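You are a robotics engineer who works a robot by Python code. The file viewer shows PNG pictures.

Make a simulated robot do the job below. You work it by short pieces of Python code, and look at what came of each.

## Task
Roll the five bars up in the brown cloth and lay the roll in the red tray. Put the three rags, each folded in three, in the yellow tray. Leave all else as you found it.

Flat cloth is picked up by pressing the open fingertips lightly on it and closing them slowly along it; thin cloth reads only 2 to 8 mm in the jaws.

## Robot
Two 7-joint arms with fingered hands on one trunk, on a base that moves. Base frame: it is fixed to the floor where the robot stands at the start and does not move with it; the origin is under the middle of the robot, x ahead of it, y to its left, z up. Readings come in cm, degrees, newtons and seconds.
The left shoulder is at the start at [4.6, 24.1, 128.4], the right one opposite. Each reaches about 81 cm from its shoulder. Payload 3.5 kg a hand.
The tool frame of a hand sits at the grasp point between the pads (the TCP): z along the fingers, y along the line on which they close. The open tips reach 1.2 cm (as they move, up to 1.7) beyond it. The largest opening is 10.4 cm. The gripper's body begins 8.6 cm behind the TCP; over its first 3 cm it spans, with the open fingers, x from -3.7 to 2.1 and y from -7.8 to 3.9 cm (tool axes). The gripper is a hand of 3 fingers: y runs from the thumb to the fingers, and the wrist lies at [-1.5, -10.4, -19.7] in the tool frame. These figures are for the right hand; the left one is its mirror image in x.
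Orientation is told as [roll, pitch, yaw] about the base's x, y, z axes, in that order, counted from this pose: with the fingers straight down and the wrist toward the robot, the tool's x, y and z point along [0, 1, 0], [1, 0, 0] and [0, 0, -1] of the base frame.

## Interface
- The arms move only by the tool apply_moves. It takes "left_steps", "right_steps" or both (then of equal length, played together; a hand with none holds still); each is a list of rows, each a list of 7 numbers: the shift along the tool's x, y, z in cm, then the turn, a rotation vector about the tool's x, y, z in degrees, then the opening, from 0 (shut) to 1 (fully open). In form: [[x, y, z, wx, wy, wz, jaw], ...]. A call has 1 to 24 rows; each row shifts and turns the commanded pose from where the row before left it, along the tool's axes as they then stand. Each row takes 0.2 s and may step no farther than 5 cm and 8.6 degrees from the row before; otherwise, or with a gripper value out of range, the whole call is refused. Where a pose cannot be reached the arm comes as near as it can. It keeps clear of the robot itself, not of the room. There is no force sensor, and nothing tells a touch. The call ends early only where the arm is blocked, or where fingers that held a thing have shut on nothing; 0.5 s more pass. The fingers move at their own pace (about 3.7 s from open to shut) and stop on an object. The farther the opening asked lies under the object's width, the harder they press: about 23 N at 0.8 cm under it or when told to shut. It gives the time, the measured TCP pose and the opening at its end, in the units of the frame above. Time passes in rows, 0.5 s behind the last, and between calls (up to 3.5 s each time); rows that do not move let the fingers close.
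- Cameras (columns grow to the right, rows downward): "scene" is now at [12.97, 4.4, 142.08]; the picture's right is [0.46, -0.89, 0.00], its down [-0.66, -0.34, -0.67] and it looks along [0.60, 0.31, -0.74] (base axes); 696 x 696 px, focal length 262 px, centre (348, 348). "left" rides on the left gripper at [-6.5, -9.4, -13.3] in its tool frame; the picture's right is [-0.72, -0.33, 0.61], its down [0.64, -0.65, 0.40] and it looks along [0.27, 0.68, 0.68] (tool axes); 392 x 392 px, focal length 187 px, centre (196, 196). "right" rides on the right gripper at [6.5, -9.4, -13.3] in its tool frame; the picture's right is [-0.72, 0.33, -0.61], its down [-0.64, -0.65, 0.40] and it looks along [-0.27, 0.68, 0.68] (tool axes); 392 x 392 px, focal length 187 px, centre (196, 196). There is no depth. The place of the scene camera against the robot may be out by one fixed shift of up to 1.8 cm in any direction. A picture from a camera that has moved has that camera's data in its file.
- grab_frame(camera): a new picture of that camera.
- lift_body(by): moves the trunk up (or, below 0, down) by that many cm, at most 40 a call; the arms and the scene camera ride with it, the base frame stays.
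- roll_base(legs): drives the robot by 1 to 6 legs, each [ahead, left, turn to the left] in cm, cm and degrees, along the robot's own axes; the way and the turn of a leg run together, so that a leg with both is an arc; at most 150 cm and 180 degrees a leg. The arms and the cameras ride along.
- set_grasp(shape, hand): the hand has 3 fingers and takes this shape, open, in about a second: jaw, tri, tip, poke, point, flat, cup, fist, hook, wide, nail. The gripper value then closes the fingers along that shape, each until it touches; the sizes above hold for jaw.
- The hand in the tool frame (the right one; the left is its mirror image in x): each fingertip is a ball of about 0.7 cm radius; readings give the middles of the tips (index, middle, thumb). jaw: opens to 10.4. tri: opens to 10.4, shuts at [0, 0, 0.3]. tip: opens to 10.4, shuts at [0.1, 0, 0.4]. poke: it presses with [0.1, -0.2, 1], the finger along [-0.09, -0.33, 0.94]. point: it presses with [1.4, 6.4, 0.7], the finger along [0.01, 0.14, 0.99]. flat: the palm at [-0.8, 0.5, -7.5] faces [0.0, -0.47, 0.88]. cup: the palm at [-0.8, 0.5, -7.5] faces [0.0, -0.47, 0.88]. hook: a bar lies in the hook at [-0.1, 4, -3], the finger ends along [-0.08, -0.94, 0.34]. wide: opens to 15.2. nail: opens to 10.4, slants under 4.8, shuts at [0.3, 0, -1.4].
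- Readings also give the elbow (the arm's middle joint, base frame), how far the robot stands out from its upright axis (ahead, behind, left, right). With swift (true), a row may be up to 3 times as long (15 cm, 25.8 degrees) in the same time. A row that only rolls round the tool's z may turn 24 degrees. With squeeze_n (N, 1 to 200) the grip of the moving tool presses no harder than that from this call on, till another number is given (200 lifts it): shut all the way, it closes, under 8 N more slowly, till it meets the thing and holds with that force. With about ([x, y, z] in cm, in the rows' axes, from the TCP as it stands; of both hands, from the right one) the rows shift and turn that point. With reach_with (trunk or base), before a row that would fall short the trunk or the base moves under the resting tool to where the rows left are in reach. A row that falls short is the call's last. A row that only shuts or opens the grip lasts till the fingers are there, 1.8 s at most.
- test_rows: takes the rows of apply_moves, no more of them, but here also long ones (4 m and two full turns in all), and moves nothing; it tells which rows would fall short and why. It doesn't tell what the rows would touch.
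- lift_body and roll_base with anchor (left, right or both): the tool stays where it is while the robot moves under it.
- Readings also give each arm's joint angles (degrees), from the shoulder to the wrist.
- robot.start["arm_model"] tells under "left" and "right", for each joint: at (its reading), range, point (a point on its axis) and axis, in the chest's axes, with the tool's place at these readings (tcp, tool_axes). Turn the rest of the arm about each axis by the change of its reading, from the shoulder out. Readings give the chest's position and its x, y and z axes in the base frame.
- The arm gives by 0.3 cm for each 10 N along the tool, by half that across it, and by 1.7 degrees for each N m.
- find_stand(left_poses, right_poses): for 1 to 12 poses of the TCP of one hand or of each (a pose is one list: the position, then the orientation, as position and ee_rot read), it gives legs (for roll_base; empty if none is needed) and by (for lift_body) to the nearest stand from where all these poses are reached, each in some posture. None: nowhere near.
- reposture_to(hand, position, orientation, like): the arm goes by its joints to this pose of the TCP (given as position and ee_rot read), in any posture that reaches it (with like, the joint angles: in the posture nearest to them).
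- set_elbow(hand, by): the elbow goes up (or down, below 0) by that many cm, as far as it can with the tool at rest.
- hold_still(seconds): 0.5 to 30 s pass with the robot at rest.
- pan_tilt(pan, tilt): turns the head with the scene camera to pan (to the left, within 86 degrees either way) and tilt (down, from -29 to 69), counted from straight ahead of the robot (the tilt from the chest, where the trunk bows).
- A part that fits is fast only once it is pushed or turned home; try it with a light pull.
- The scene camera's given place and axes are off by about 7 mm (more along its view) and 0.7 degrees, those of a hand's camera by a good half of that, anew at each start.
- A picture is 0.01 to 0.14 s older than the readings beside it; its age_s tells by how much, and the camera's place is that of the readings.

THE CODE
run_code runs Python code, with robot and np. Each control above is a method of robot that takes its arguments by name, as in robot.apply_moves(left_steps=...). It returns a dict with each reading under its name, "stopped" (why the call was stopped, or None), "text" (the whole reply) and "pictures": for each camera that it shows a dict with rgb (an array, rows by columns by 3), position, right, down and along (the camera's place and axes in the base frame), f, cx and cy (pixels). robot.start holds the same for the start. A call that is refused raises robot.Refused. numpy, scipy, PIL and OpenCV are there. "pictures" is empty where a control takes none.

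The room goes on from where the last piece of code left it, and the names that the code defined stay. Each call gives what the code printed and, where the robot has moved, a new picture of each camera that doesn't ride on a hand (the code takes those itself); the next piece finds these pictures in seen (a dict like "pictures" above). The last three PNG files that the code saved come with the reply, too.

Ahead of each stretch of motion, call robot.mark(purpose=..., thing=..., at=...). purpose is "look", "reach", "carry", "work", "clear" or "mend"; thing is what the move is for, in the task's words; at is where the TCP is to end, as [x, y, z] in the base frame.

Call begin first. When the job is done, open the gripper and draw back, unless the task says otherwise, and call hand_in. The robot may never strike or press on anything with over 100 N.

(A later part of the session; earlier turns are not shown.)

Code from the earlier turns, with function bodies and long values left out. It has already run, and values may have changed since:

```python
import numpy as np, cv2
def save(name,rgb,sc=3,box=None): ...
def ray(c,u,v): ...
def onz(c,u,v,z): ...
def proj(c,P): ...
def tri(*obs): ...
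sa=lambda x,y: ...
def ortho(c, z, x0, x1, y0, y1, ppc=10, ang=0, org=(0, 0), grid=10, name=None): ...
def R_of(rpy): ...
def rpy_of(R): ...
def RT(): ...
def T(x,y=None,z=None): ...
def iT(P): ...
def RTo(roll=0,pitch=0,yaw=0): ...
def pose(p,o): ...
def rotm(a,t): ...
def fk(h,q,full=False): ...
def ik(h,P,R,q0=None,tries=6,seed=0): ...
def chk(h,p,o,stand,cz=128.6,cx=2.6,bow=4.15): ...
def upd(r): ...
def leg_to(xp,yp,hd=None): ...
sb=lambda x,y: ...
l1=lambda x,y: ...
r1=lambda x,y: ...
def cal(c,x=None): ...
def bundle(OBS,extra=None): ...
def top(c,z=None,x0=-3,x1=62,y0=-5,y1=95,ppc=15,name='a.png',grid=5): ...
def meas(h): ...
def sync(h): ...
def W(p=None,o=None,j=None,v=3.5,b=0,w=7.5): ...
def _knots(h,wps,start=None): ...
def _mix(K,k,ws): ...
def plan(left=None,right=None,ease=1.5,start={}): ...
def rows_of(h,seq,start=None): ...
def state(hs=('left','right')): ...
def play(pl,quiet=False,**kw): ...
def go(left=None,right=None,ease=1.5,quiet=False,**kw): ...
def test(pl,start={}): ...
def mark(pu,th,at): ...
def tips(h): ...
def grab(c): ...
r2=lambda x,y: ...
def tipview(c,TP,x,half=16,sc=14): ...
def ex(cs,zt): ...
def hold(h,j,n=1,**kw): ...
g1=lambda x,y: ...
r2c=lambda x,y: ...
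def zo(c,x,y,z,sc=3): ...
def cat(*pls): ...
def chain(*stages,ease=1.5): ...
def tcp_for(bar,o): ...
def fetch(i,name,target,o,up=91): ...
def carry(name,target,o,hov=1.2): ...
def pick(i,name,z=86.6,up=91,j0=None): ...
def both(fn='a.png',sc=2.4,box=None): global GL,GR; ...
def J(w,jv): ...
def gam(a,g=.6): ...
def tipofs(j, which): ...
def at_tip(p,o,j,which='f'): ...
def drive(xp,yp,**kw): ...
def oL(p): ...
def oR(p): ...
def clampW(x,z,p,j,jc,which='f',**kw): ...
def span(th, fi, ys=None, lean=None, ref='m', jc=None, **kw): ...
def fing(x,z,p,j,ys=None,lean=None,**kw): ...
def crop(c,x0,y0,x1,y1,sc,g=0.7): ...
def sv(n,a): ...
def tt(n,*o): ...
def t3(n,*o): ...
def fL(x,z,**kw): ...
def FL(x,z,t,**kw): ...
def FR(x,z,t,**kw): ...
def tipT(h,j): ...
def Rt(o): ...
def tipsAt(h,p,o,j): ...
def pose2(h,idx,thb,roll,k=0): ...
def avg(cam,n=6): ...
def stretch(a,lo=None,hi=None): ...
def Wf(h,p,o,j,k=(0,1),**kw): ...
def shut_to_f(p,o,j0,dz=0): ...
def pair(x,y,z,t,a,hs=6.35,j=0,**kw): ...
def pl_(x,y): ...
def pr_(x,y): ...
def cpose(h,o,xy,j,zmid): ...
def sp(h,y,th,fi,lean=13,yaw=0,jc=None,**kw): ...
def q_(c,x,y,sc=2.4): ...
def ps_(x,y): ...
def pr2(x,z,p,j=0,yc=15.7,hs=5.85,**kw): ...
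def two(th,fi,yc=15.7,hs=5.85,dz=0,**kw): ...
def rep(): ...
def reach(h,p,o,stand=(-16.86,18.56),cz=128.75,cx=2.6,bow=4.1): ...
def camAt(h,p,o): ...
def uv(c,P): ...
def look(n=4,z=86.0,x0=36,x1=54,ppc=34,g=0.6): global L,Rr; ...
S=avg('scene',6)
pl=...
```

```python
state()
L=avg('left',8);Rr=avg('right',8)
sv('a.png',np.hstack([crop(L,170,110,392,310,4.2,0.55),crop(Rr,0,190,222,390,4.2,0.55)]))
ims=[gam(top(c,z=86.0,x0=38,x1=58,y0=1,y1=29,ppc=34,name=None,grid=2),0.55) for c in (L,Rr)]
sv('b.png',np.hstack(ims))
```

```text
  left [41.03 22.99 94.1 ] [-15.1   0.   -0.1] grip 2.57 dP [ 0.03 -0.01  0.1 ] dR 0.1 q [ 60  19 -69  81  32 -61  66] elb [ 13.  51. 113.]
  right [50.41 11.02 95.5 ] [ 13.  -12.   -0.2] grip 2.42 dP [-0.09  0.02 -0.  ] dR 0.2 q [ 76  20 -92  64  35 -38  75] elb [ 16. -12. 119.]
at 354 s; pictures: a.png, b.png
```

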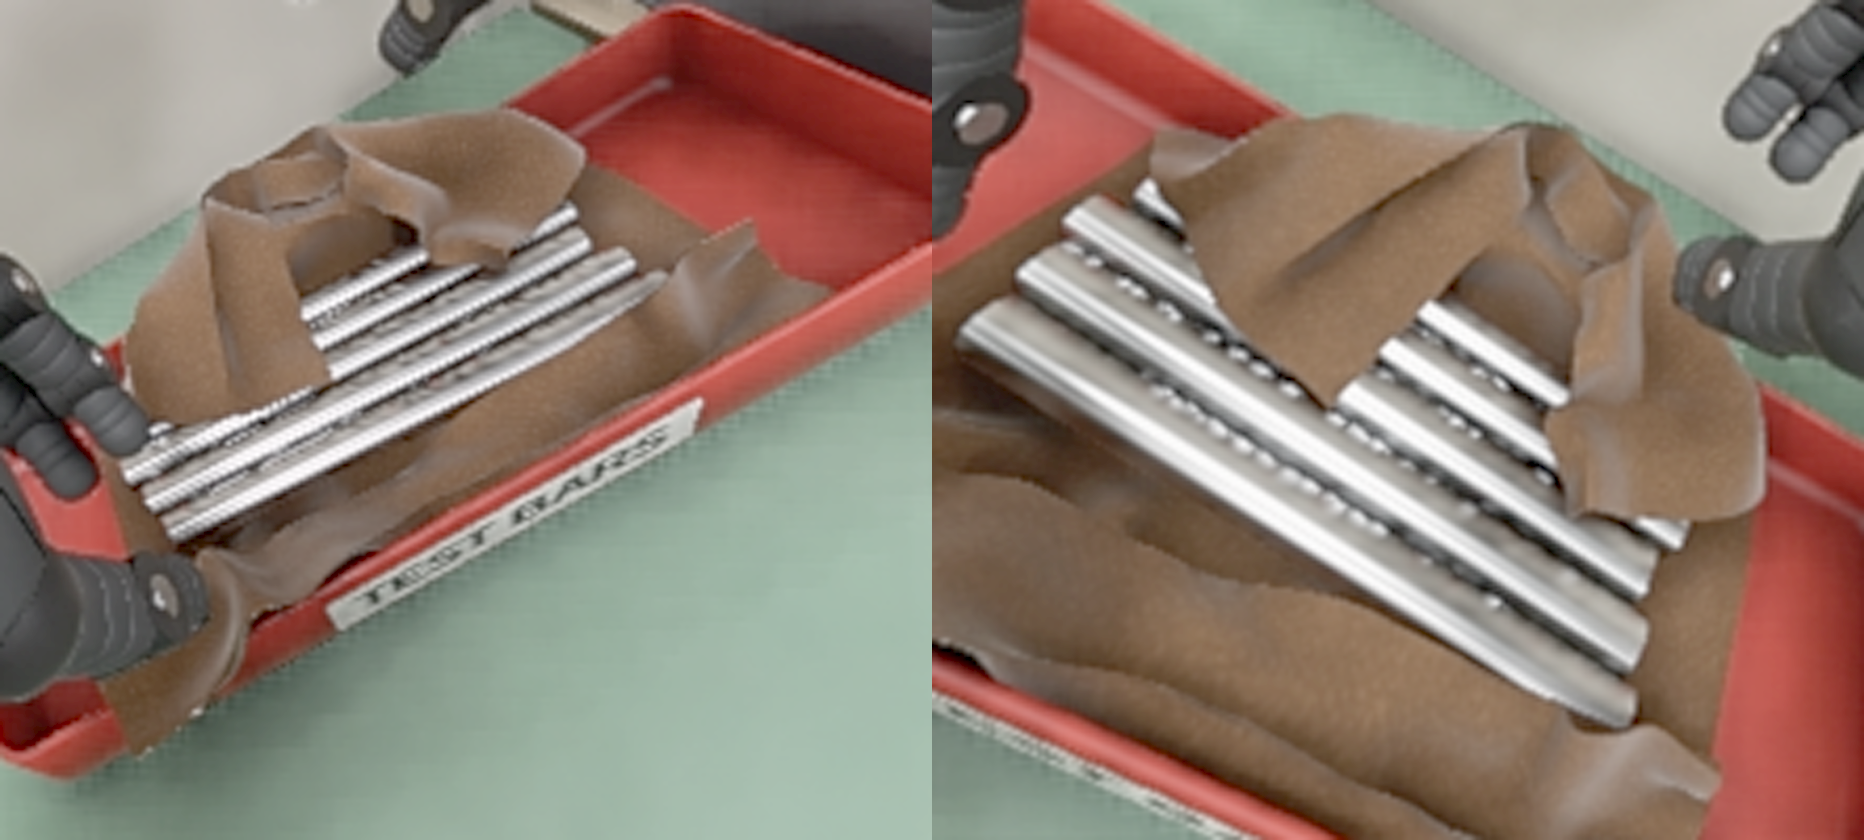

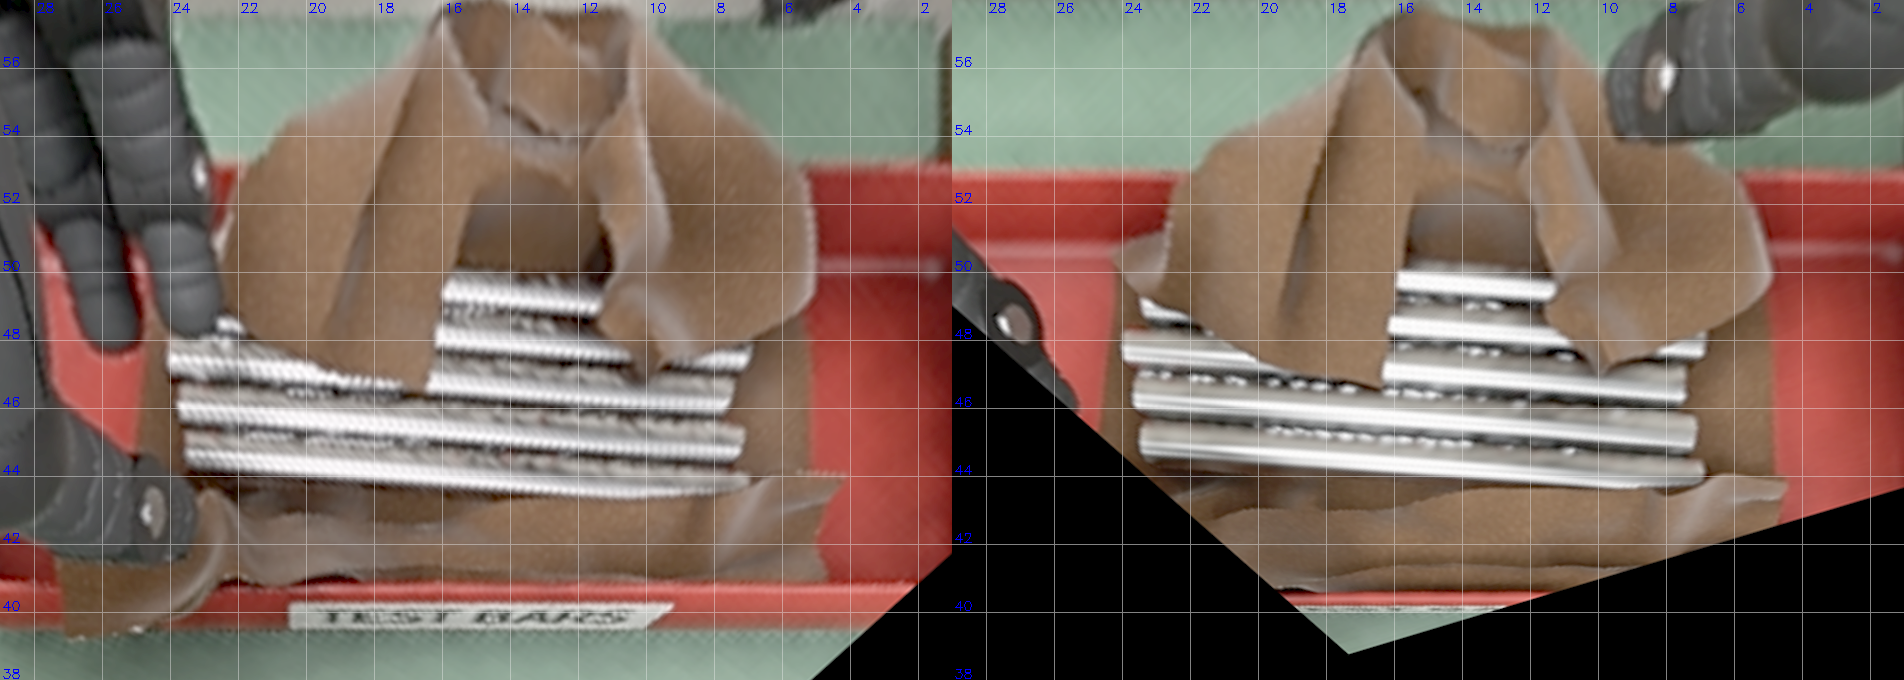

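```python
mark('mend','outer end of the brown cloth',[41,15.7,90.5])
go([W([39.3,25.6,91.0],[-5,-15,0],2.6,v=2)],[W([43.6,5.9,90.6],[3,12,0],2.2,v=2.5)])
L=avg('left',6);Rr=avg('right',6);print(iT(L['position']).round(1),iT(Rr['position']).round(1))
both('a.png')
ims=[gam(top(c,z=87.0,x0=35,x1=50,y0=0,y1=31,ppc=40,name=None,grid=2),0.55) for c in (L,Rr)]
sv('b.png',np.vstack(ims))
```

```text
rows 6 clock 355.9 wall 1
  left [39.39 25.61 91.05] [ -4.9 -15.2  -0.3] grip 2.57 dP [0.09 0.01 0.05] dR 0.4 q [ 53  23 -76  91   4 -64  78] elb [ 10.  53. 110.]
  right [43.6   5.89 90.56] [ 3.  11.9 -0.2] grip 2.26 dP [ 0.   -0.01 -0.04] dR 0.2 q [ 79  20 -97  61  65 -53  53] elb [ 16. -12. 121.]
[ 26.6  20.4 101.9] [ 37.3  11.8 105.9]
at 356 s; pictures: scene, a.png, b.png
```

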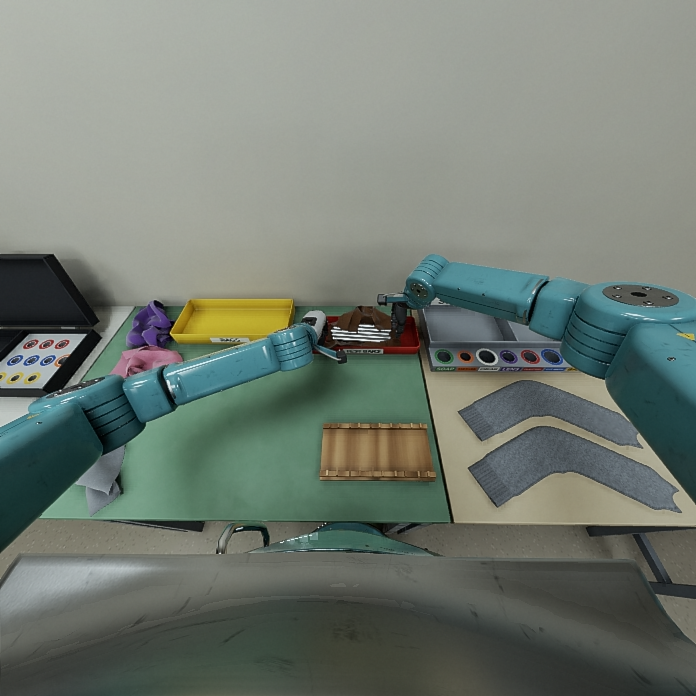

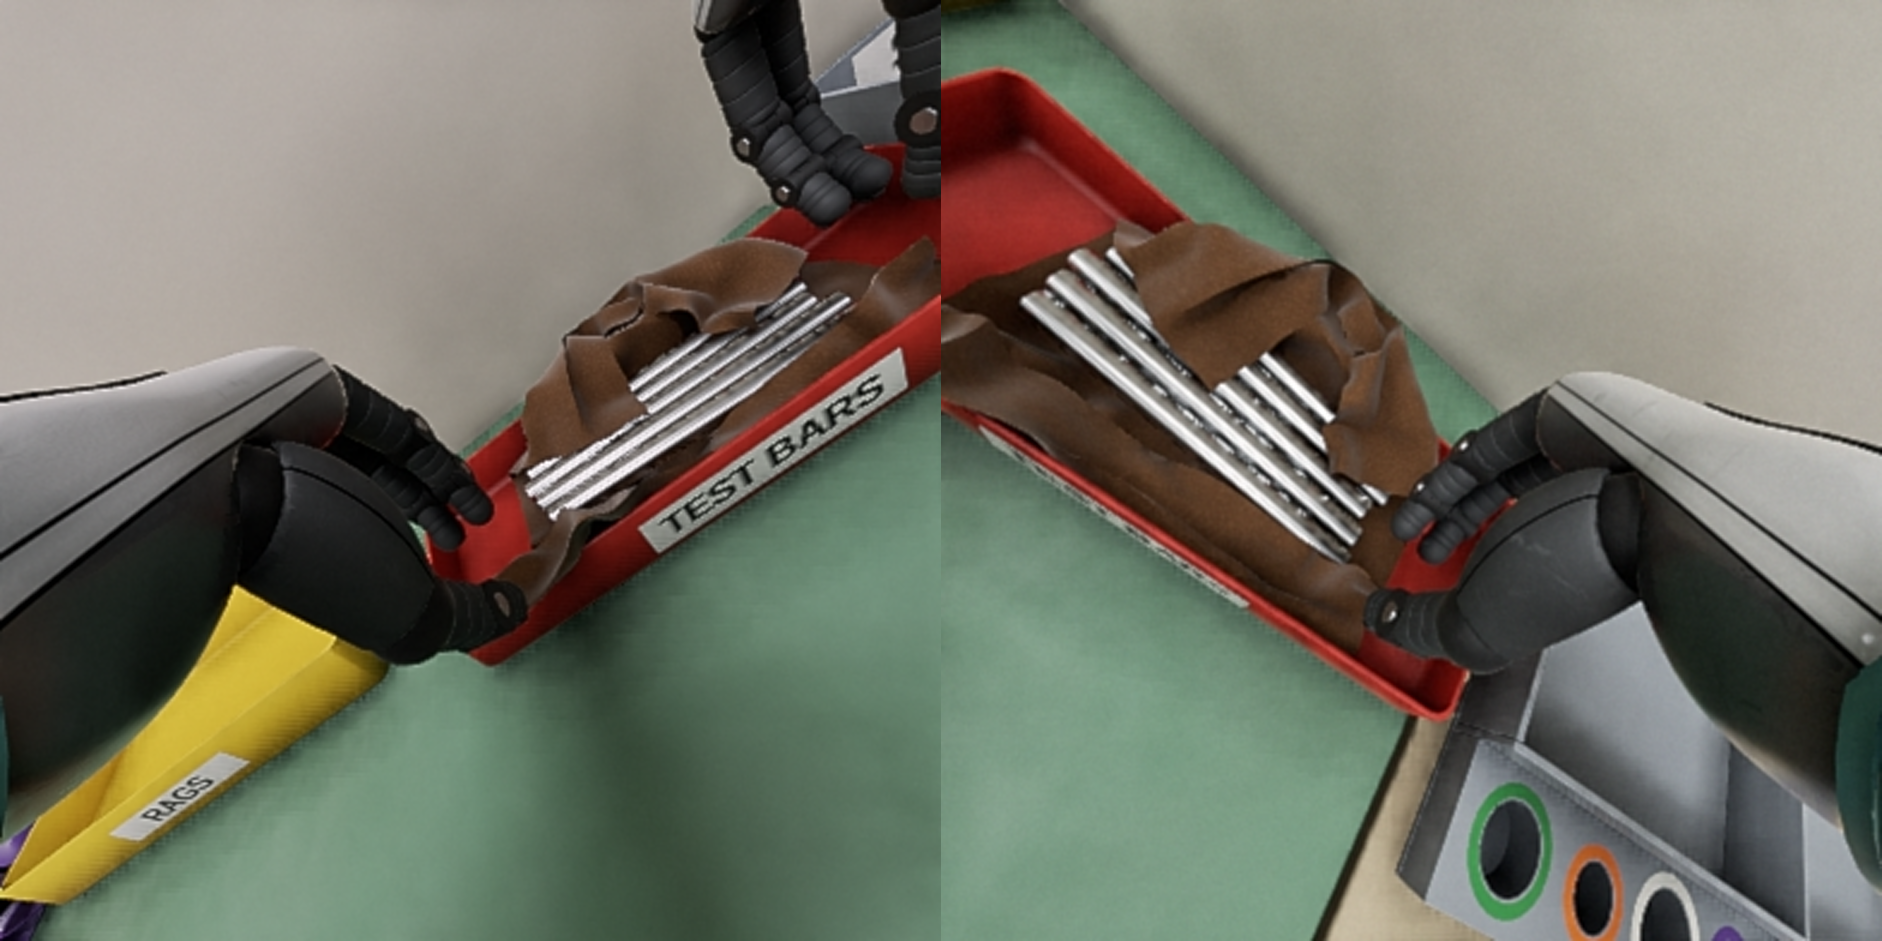

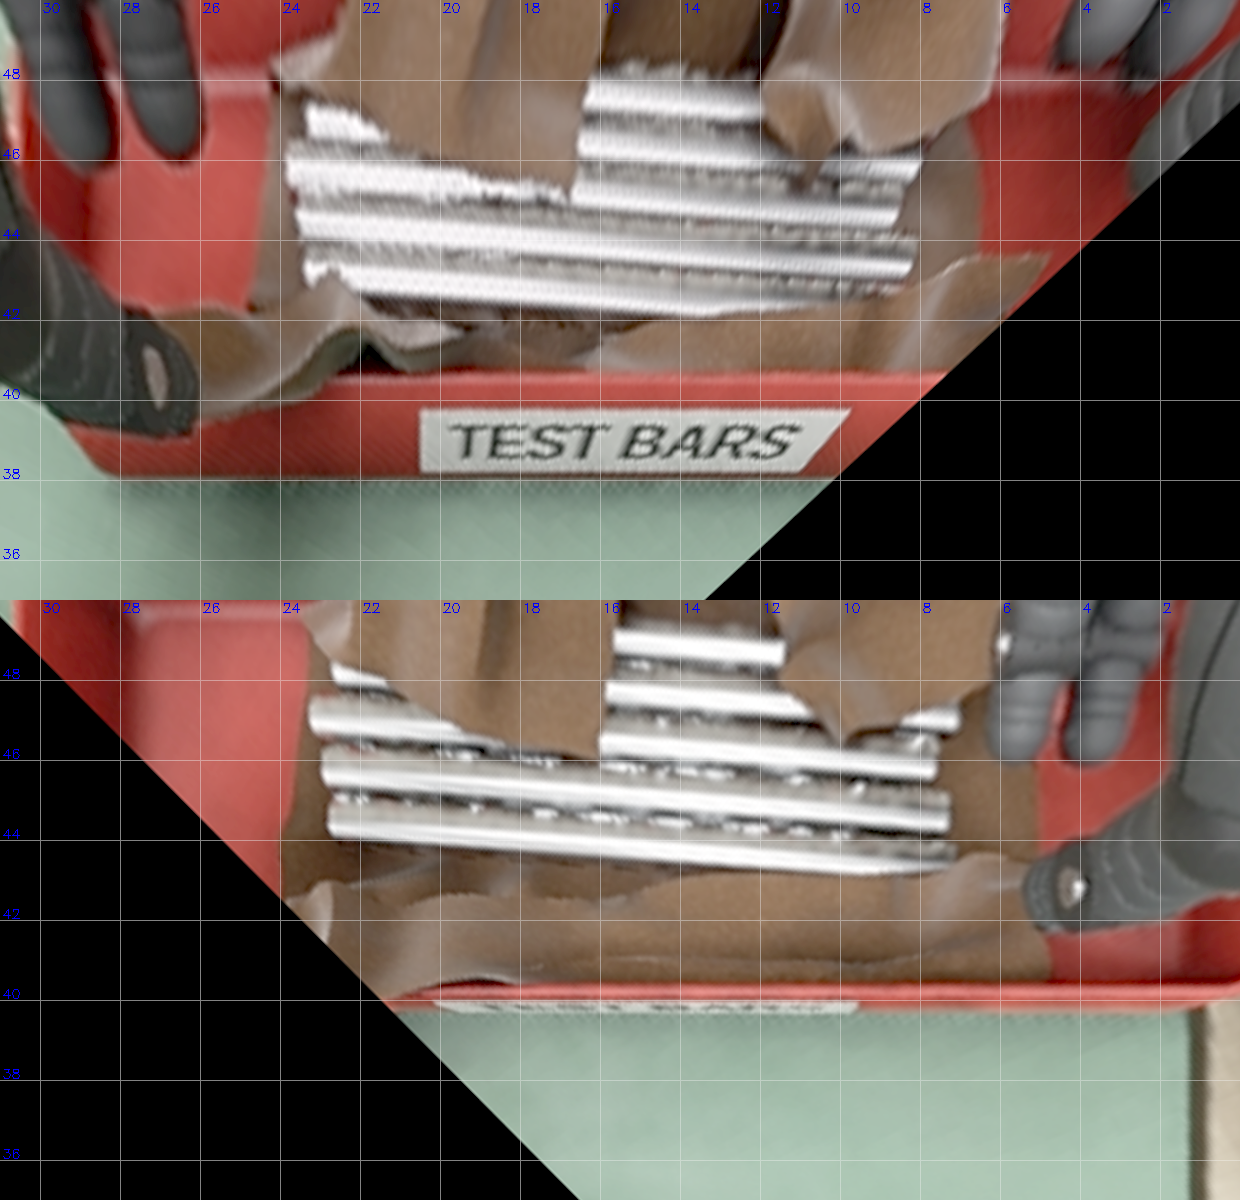

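```python
mark('mend','outer end of the brown cloth',[42.5,15.7,87.5])
aL=sp('left',25.2,(40.5,88.25),(43.9,86.9),lean=2,v=1.5,show=True); aR=sp('right',5.8,(42.1,87.3),(45.0,86.3),lean=2,v=1.5,show=True)
uL=dict(aL);uL['p']=np.array(aL['p'])+[0,0,2.8];uL['v']=2.5;uL['b']=1.0
uR=dict(aR);uR['p']=np.array(aR['p'])+[0,0,2.5];uR['v']=2.5;uR['b']=1.0
pl=plan([uL,aL],[uR,aR]);test(pl)
```

```text
left [42.36 87.92 20.43  2.21]
right [43.69 87.15 17.56  1.62]
8 rows: every row is in reach
left fingertips at the last pose, as now bent (base frame): [[90.8, 37.5, 86.9], [90.3, 39.1, 86.9], [87.0, 37.0, 88.4]]
right fingertips at the last pose, as now bent (base frame): [[97.2, 20.5, 86.2], [97.7, 18.9, 86.2], [94.1, 18.9, 87.4]]
at 356 s; pictures: scene
```

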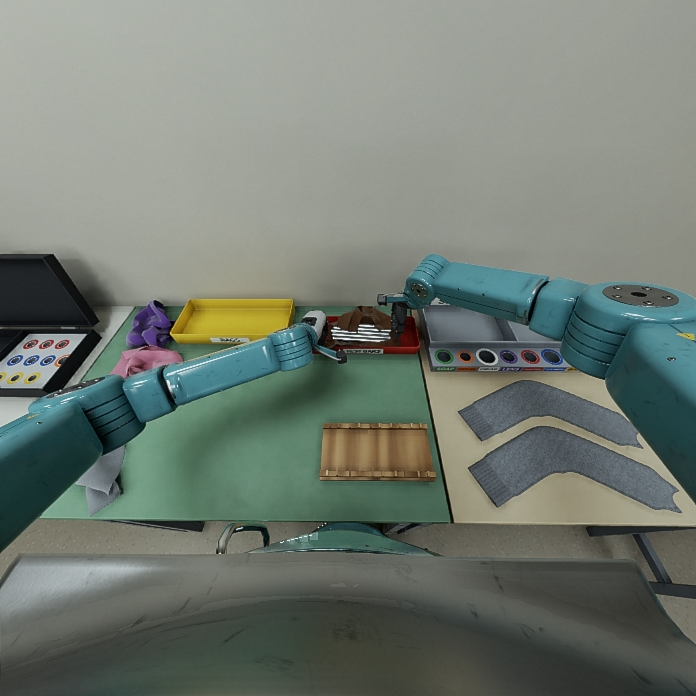

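```python
import time,inspect
print(aL,aR)
rep()
```

```text
{'p': [np.float64(42.35570475422199), 25.2, np.float64(87.9214150675764)], 'o': [-2, np.float64(20.428522074862297), 0], 'j': np.float64(2.207370491843822), 'v': 1.5, 'b': 0, 'w': 7.5} {'p': [np.float64(43.6881843967307), 5.8, np.float64(87.15376891067065)], 'o': [2, np.float64(17.561752371844584), 0], 'j': np.float64(1.6165711982943747), 'v': 1.5, 'b': 0, 'w': 7.5}
left tips [[41.41, 25.0, 91.23], [41.46, 26.7, 91.08], [37.39, 25.5, 90.29]] defl [[0.04, 0.0, 0.03], [0.04, 0.0, 0.04], [-0.1, -0.08, -0.12]]
right tips [[45.33, 6.51, 89.8], [45.26, 4.82, 89.76], [41.68, 5.89, 90.71]] defl [[0.01, 0.04, 0.04], [0.01, -0.01, 0.0], [-0.02, -0.06, -0.09]]
at 356 s; pictures: none, as the robot has not moved
```

```python
look(4,86.5)
sv('a.png',np.hstack([crop(L,0,0,392,392,2.4),crop(Rr,0,0,392,392,2.4)]))
S=avg('scene',4)
sv('c.png',crop(S,150,50,696,596,2,0.8))
```

```text
cams [ 26.6  20.4 101.9] [ 37.3  11.8 105.9]
at 356 s; pictures: b.png, a.png, c.png
```

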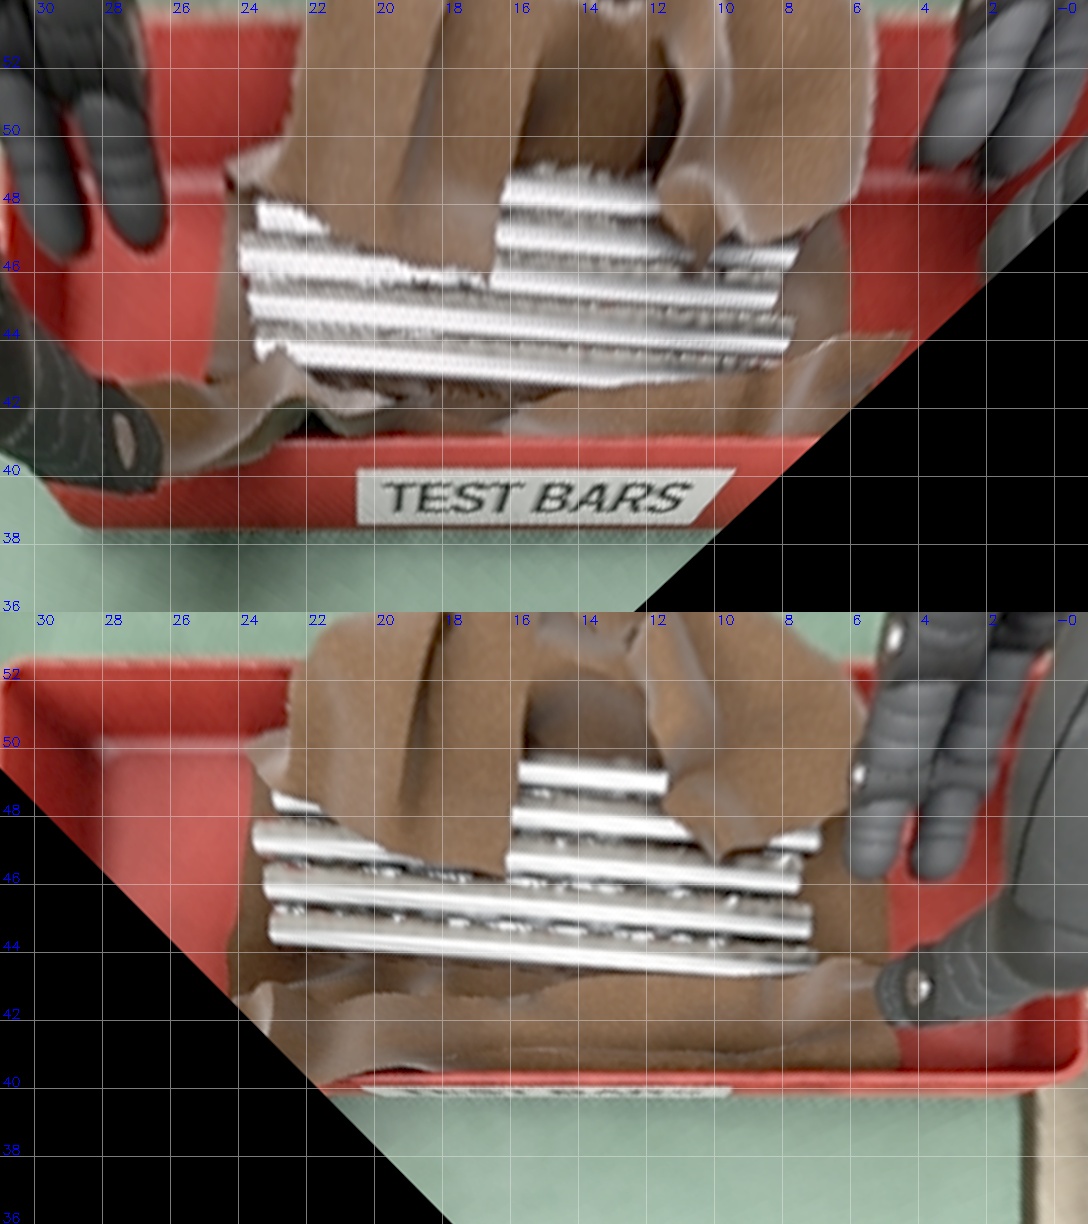

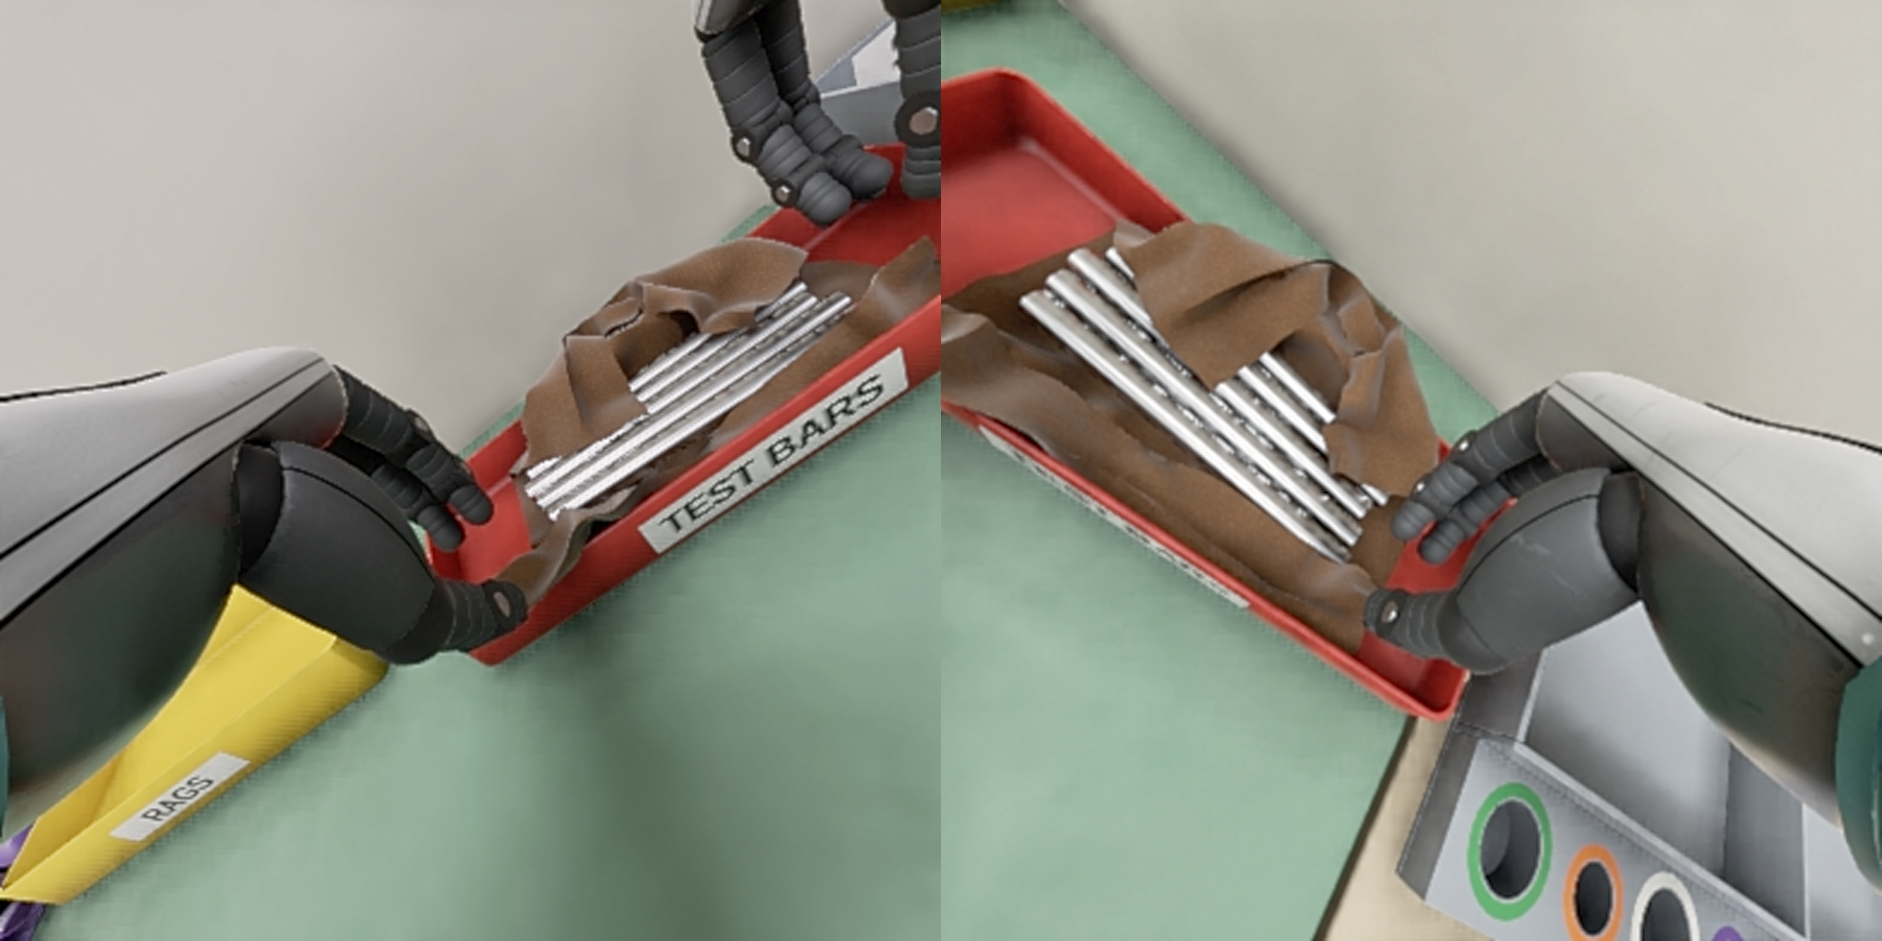

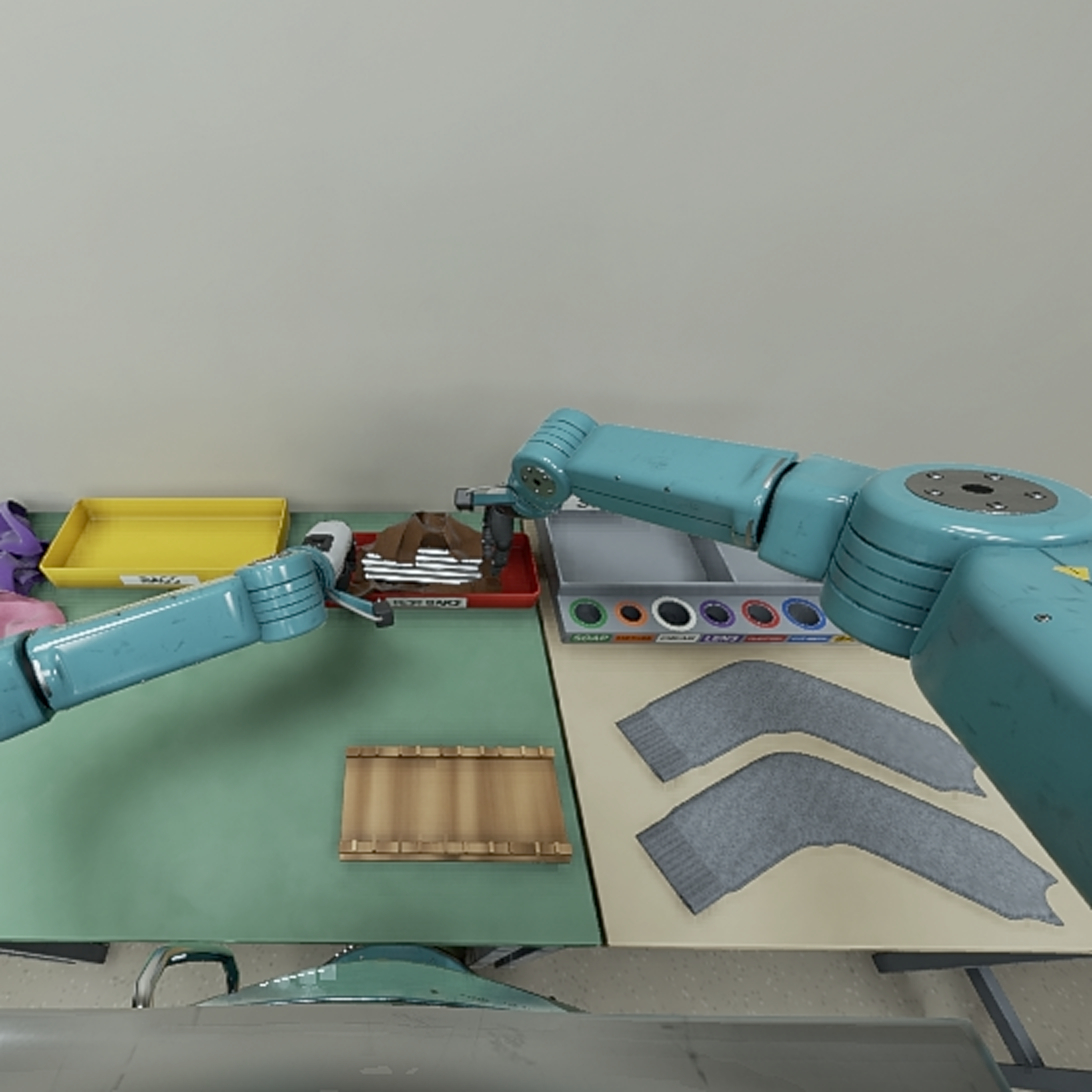

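```python
play(pl);rep()
look(3,86.8)
sv('a.png',np.hstack([crop(L,130,130,330,330,4.5),crop(Rr,62,130,262,330,4.5)]))
```

```text
rows 8 clock 358.1 wall 4
  left [42.43 25.22 88.03] [-1.8 20.4 -0.2] grip 2.3 dP [0.07 0.02 0.11] dR 0.3 q [ 68  -2 -68  32  49 -65  36] elb [ 15.  40. 117.]
  right [43.71  5.8  87.13] [ 2.3 17.7 -0. ] grip 1.6 dP [ 0.03  0.   -0.02] dR 0.3 q [ 75  12 -95  43  72 -54  39] elb [ 16.  -8. 119.]
left tips [[43.96, 24.58, 87.01], [43.98, 26.32, 86.99], [40.56, 25.23, 88.39]] defl [[-0.02, -0.01, 0.06], [0.02, 0.01, 0.02], [0.01, -0.03, -0.02]]
right tips [[45.04, 6.51, 86.34], [44.93, 4.76, 86.35], [42.04, 5.82, 87.29]] defl [[0.09, -0.01, 0.0], [0.04, -0.11, -0.05], [0.0, -0.08, 0.02]]
cams [ 38.2  19.2 103.9] [ 38.9  11.9 103. ]
at 358 s; pictures: scene, b.png, a.png
```

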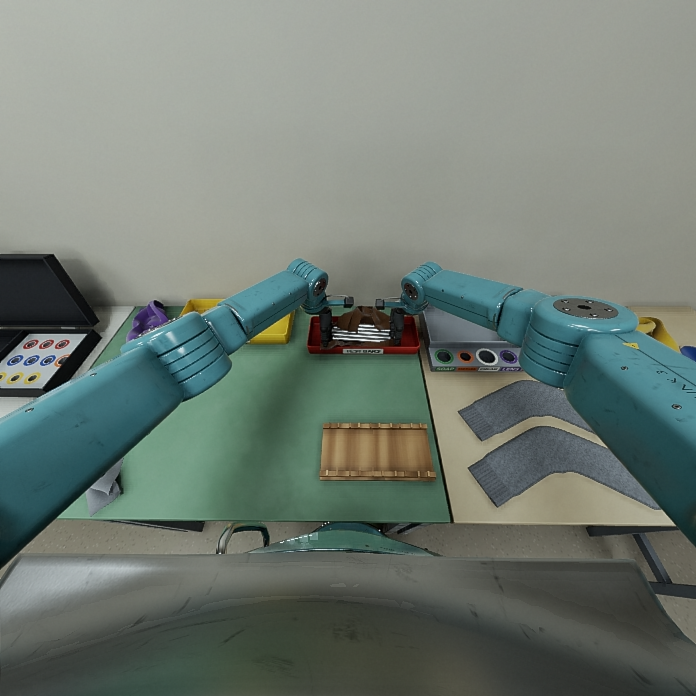

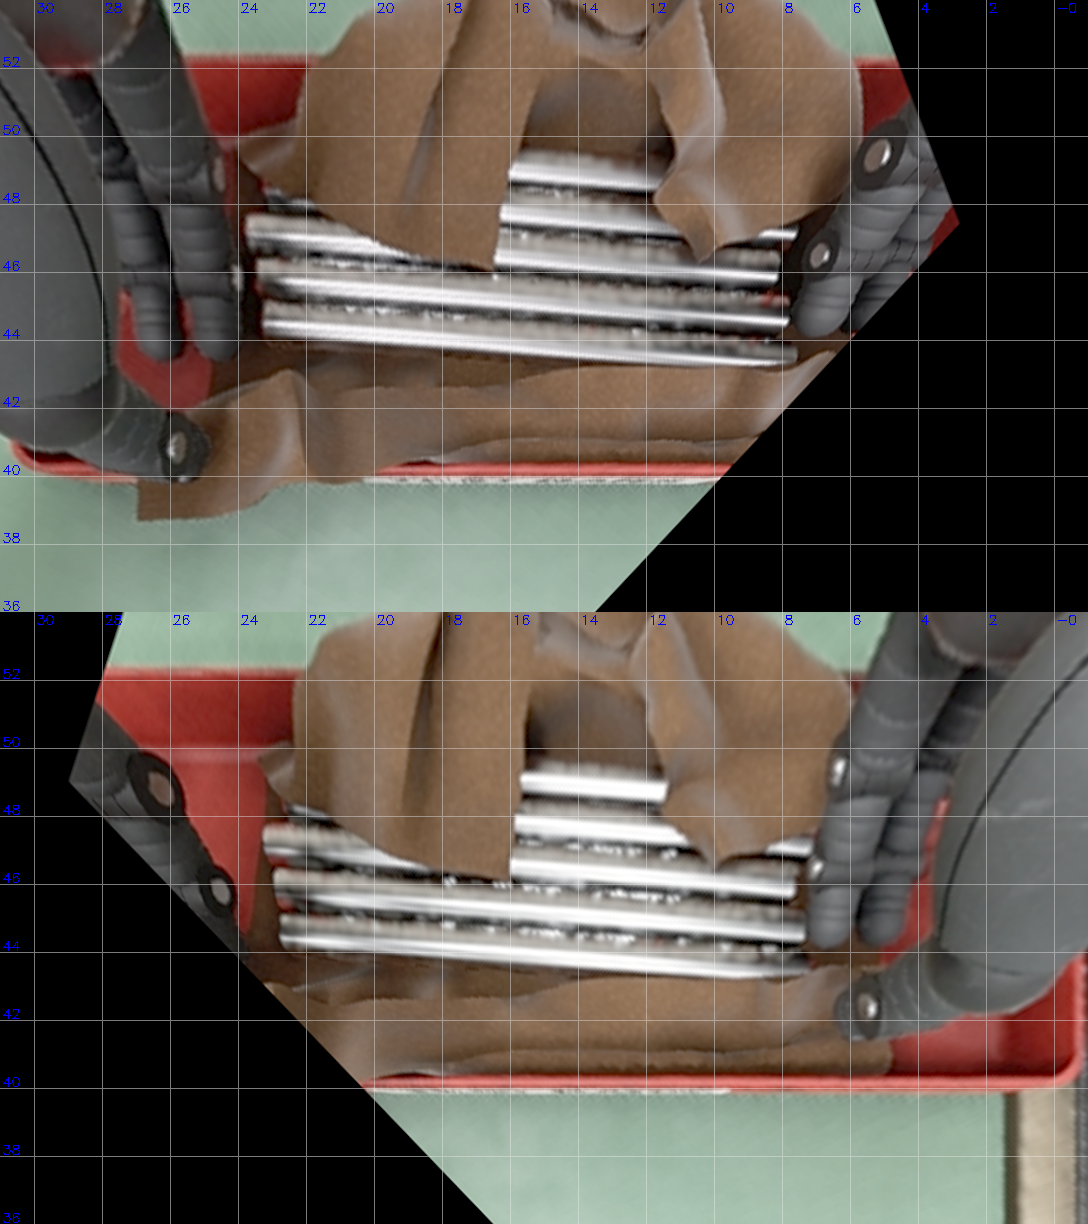

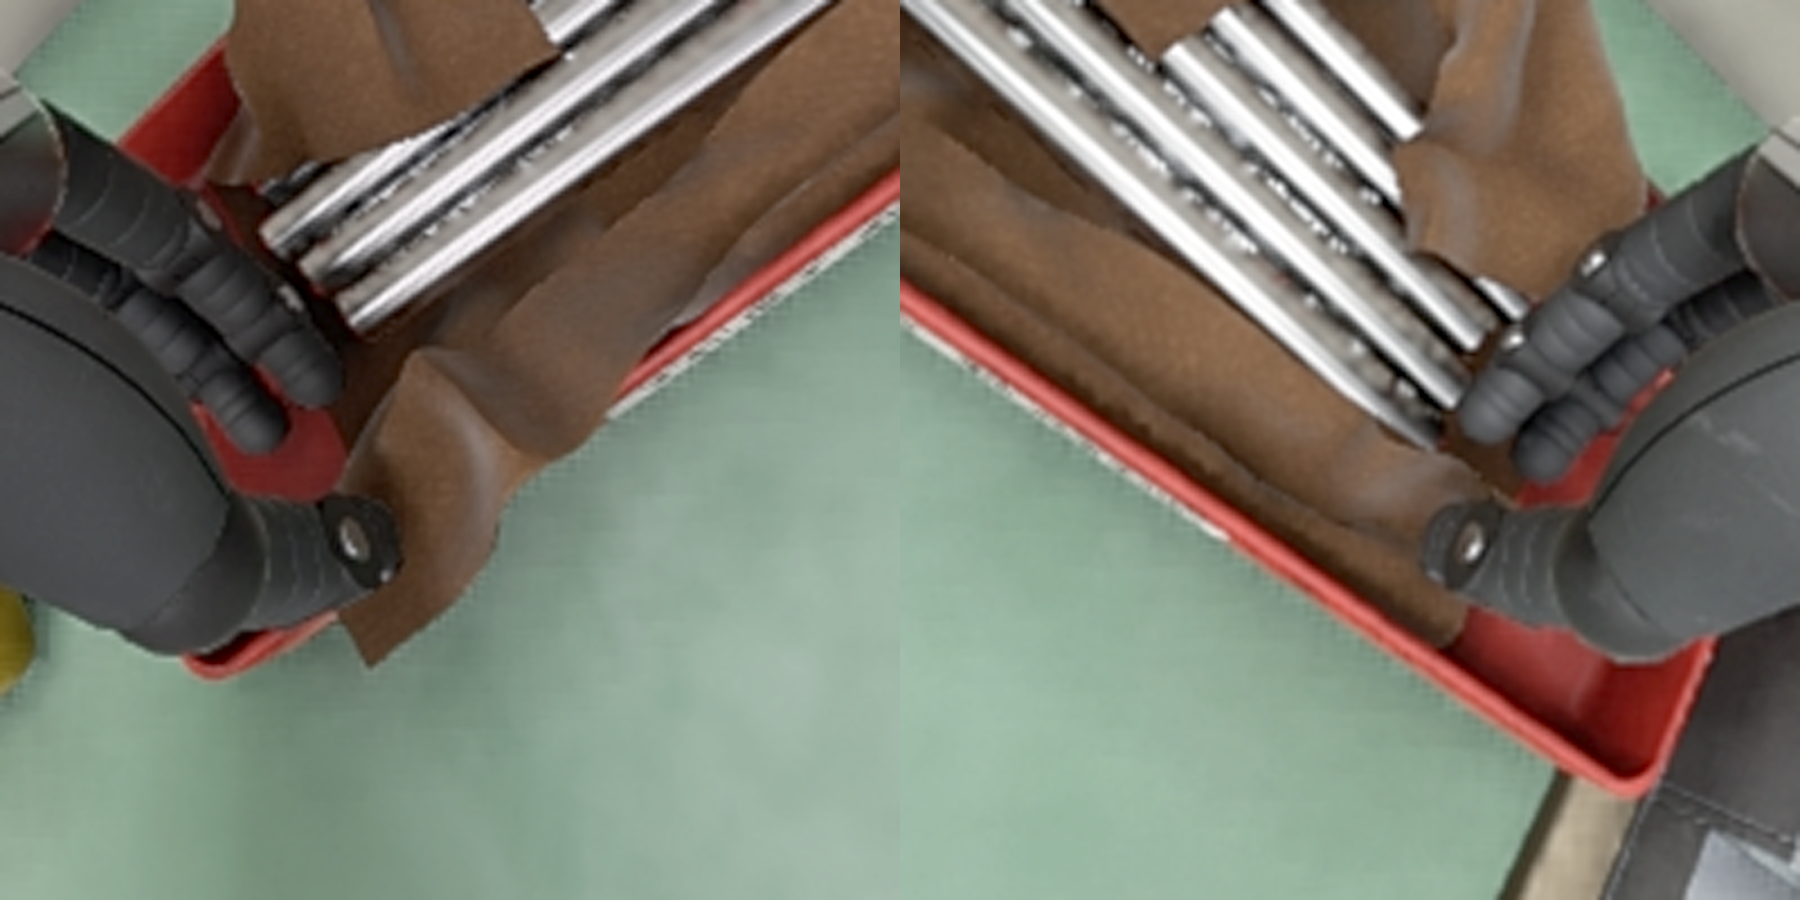

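```python
l1=J(sp('left',24.7,(40.6,88.3),(42.9,87.3),lean=2,v=1.0,show=True),0.4)
r1=J(sp('right',6.1,(42.1,87.25),(44.2,86.6),lean=2,v=1.0,show=True),0.4)
l2=J(sp('left',24.5,(40.7,88.3),(42.06,87.78),lean=2,jc=0,v=1.0,show=True),0.4)
r2=J(sp('right',6.3,(42.1,87.25),(43.5,86.8),lean=2,jc=0,v=1.0,show=True),0.4)
pl=chain(dict(left=[l1,l2],right=[r1,r2],ease=1),dict(n=1,left=0,right=0),
  dict(left=[W([40.2,24.8,90.3],[-2,14,0],0,v=1.2)],right=[W([41.6,6.0,89.8],[2,14,0],0,v=1.2)]))
play(pl);rep()
look(3,88)
sv('a.png',np.hstack([crop(L,130,130,330,330,4.5),crop(Rr,62,130,262,330,4.5)]))
```

```text
left [41.91 88.14 21.71  1.06]
right [43.27 87.28 15.16  0.75]
left [41.52 88.39 17.84  0.  ]
right [4.292e+01 8.739e+01 1.476e+01 2.000e-02]
rows 12 clock 361.1 wall 16
  left [40.33 24.89 90.4 ] [-2.  13.5 -0.2] grip 0.0 dP [0.13 0.09 0.1 ] dR 0.5 q [ 67  11 -76  63  45 -69  55] elb [ 15.  47. 116.]
  right [41.68  6.   89.79] [ 2.1 14.  -0.1] grip 0.0 dP [ 0.08 -0.   -0.01] dR 0.2 q [ 79  22 -99  65  65 -55  55] elb [ 16. -13. 121.]
left tips [[40.44, 24.27, 89.96], [40.24, 26.08, 90.0], [39.94, 25.14, 90.21]] defl [[-0.01, -0.49, 0.04], [0.1, -0.7, -0.01], [0.25, 0.42, -0.07]]
right tips [[41.65, 6.64, 89.45], [41.59, 4.99, 89.22], [41.18, 5.91, 89.43]] defl [[0.03, -0.65, -0.02], [0.07, -0.65, 0.16], [-0.11, 0.35, 0.13]]
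cams [ 34.2  18.9 105.7] [ 35.8  12.1 105.2]
at 361 s; pictures: scene, b.png, a.png
```

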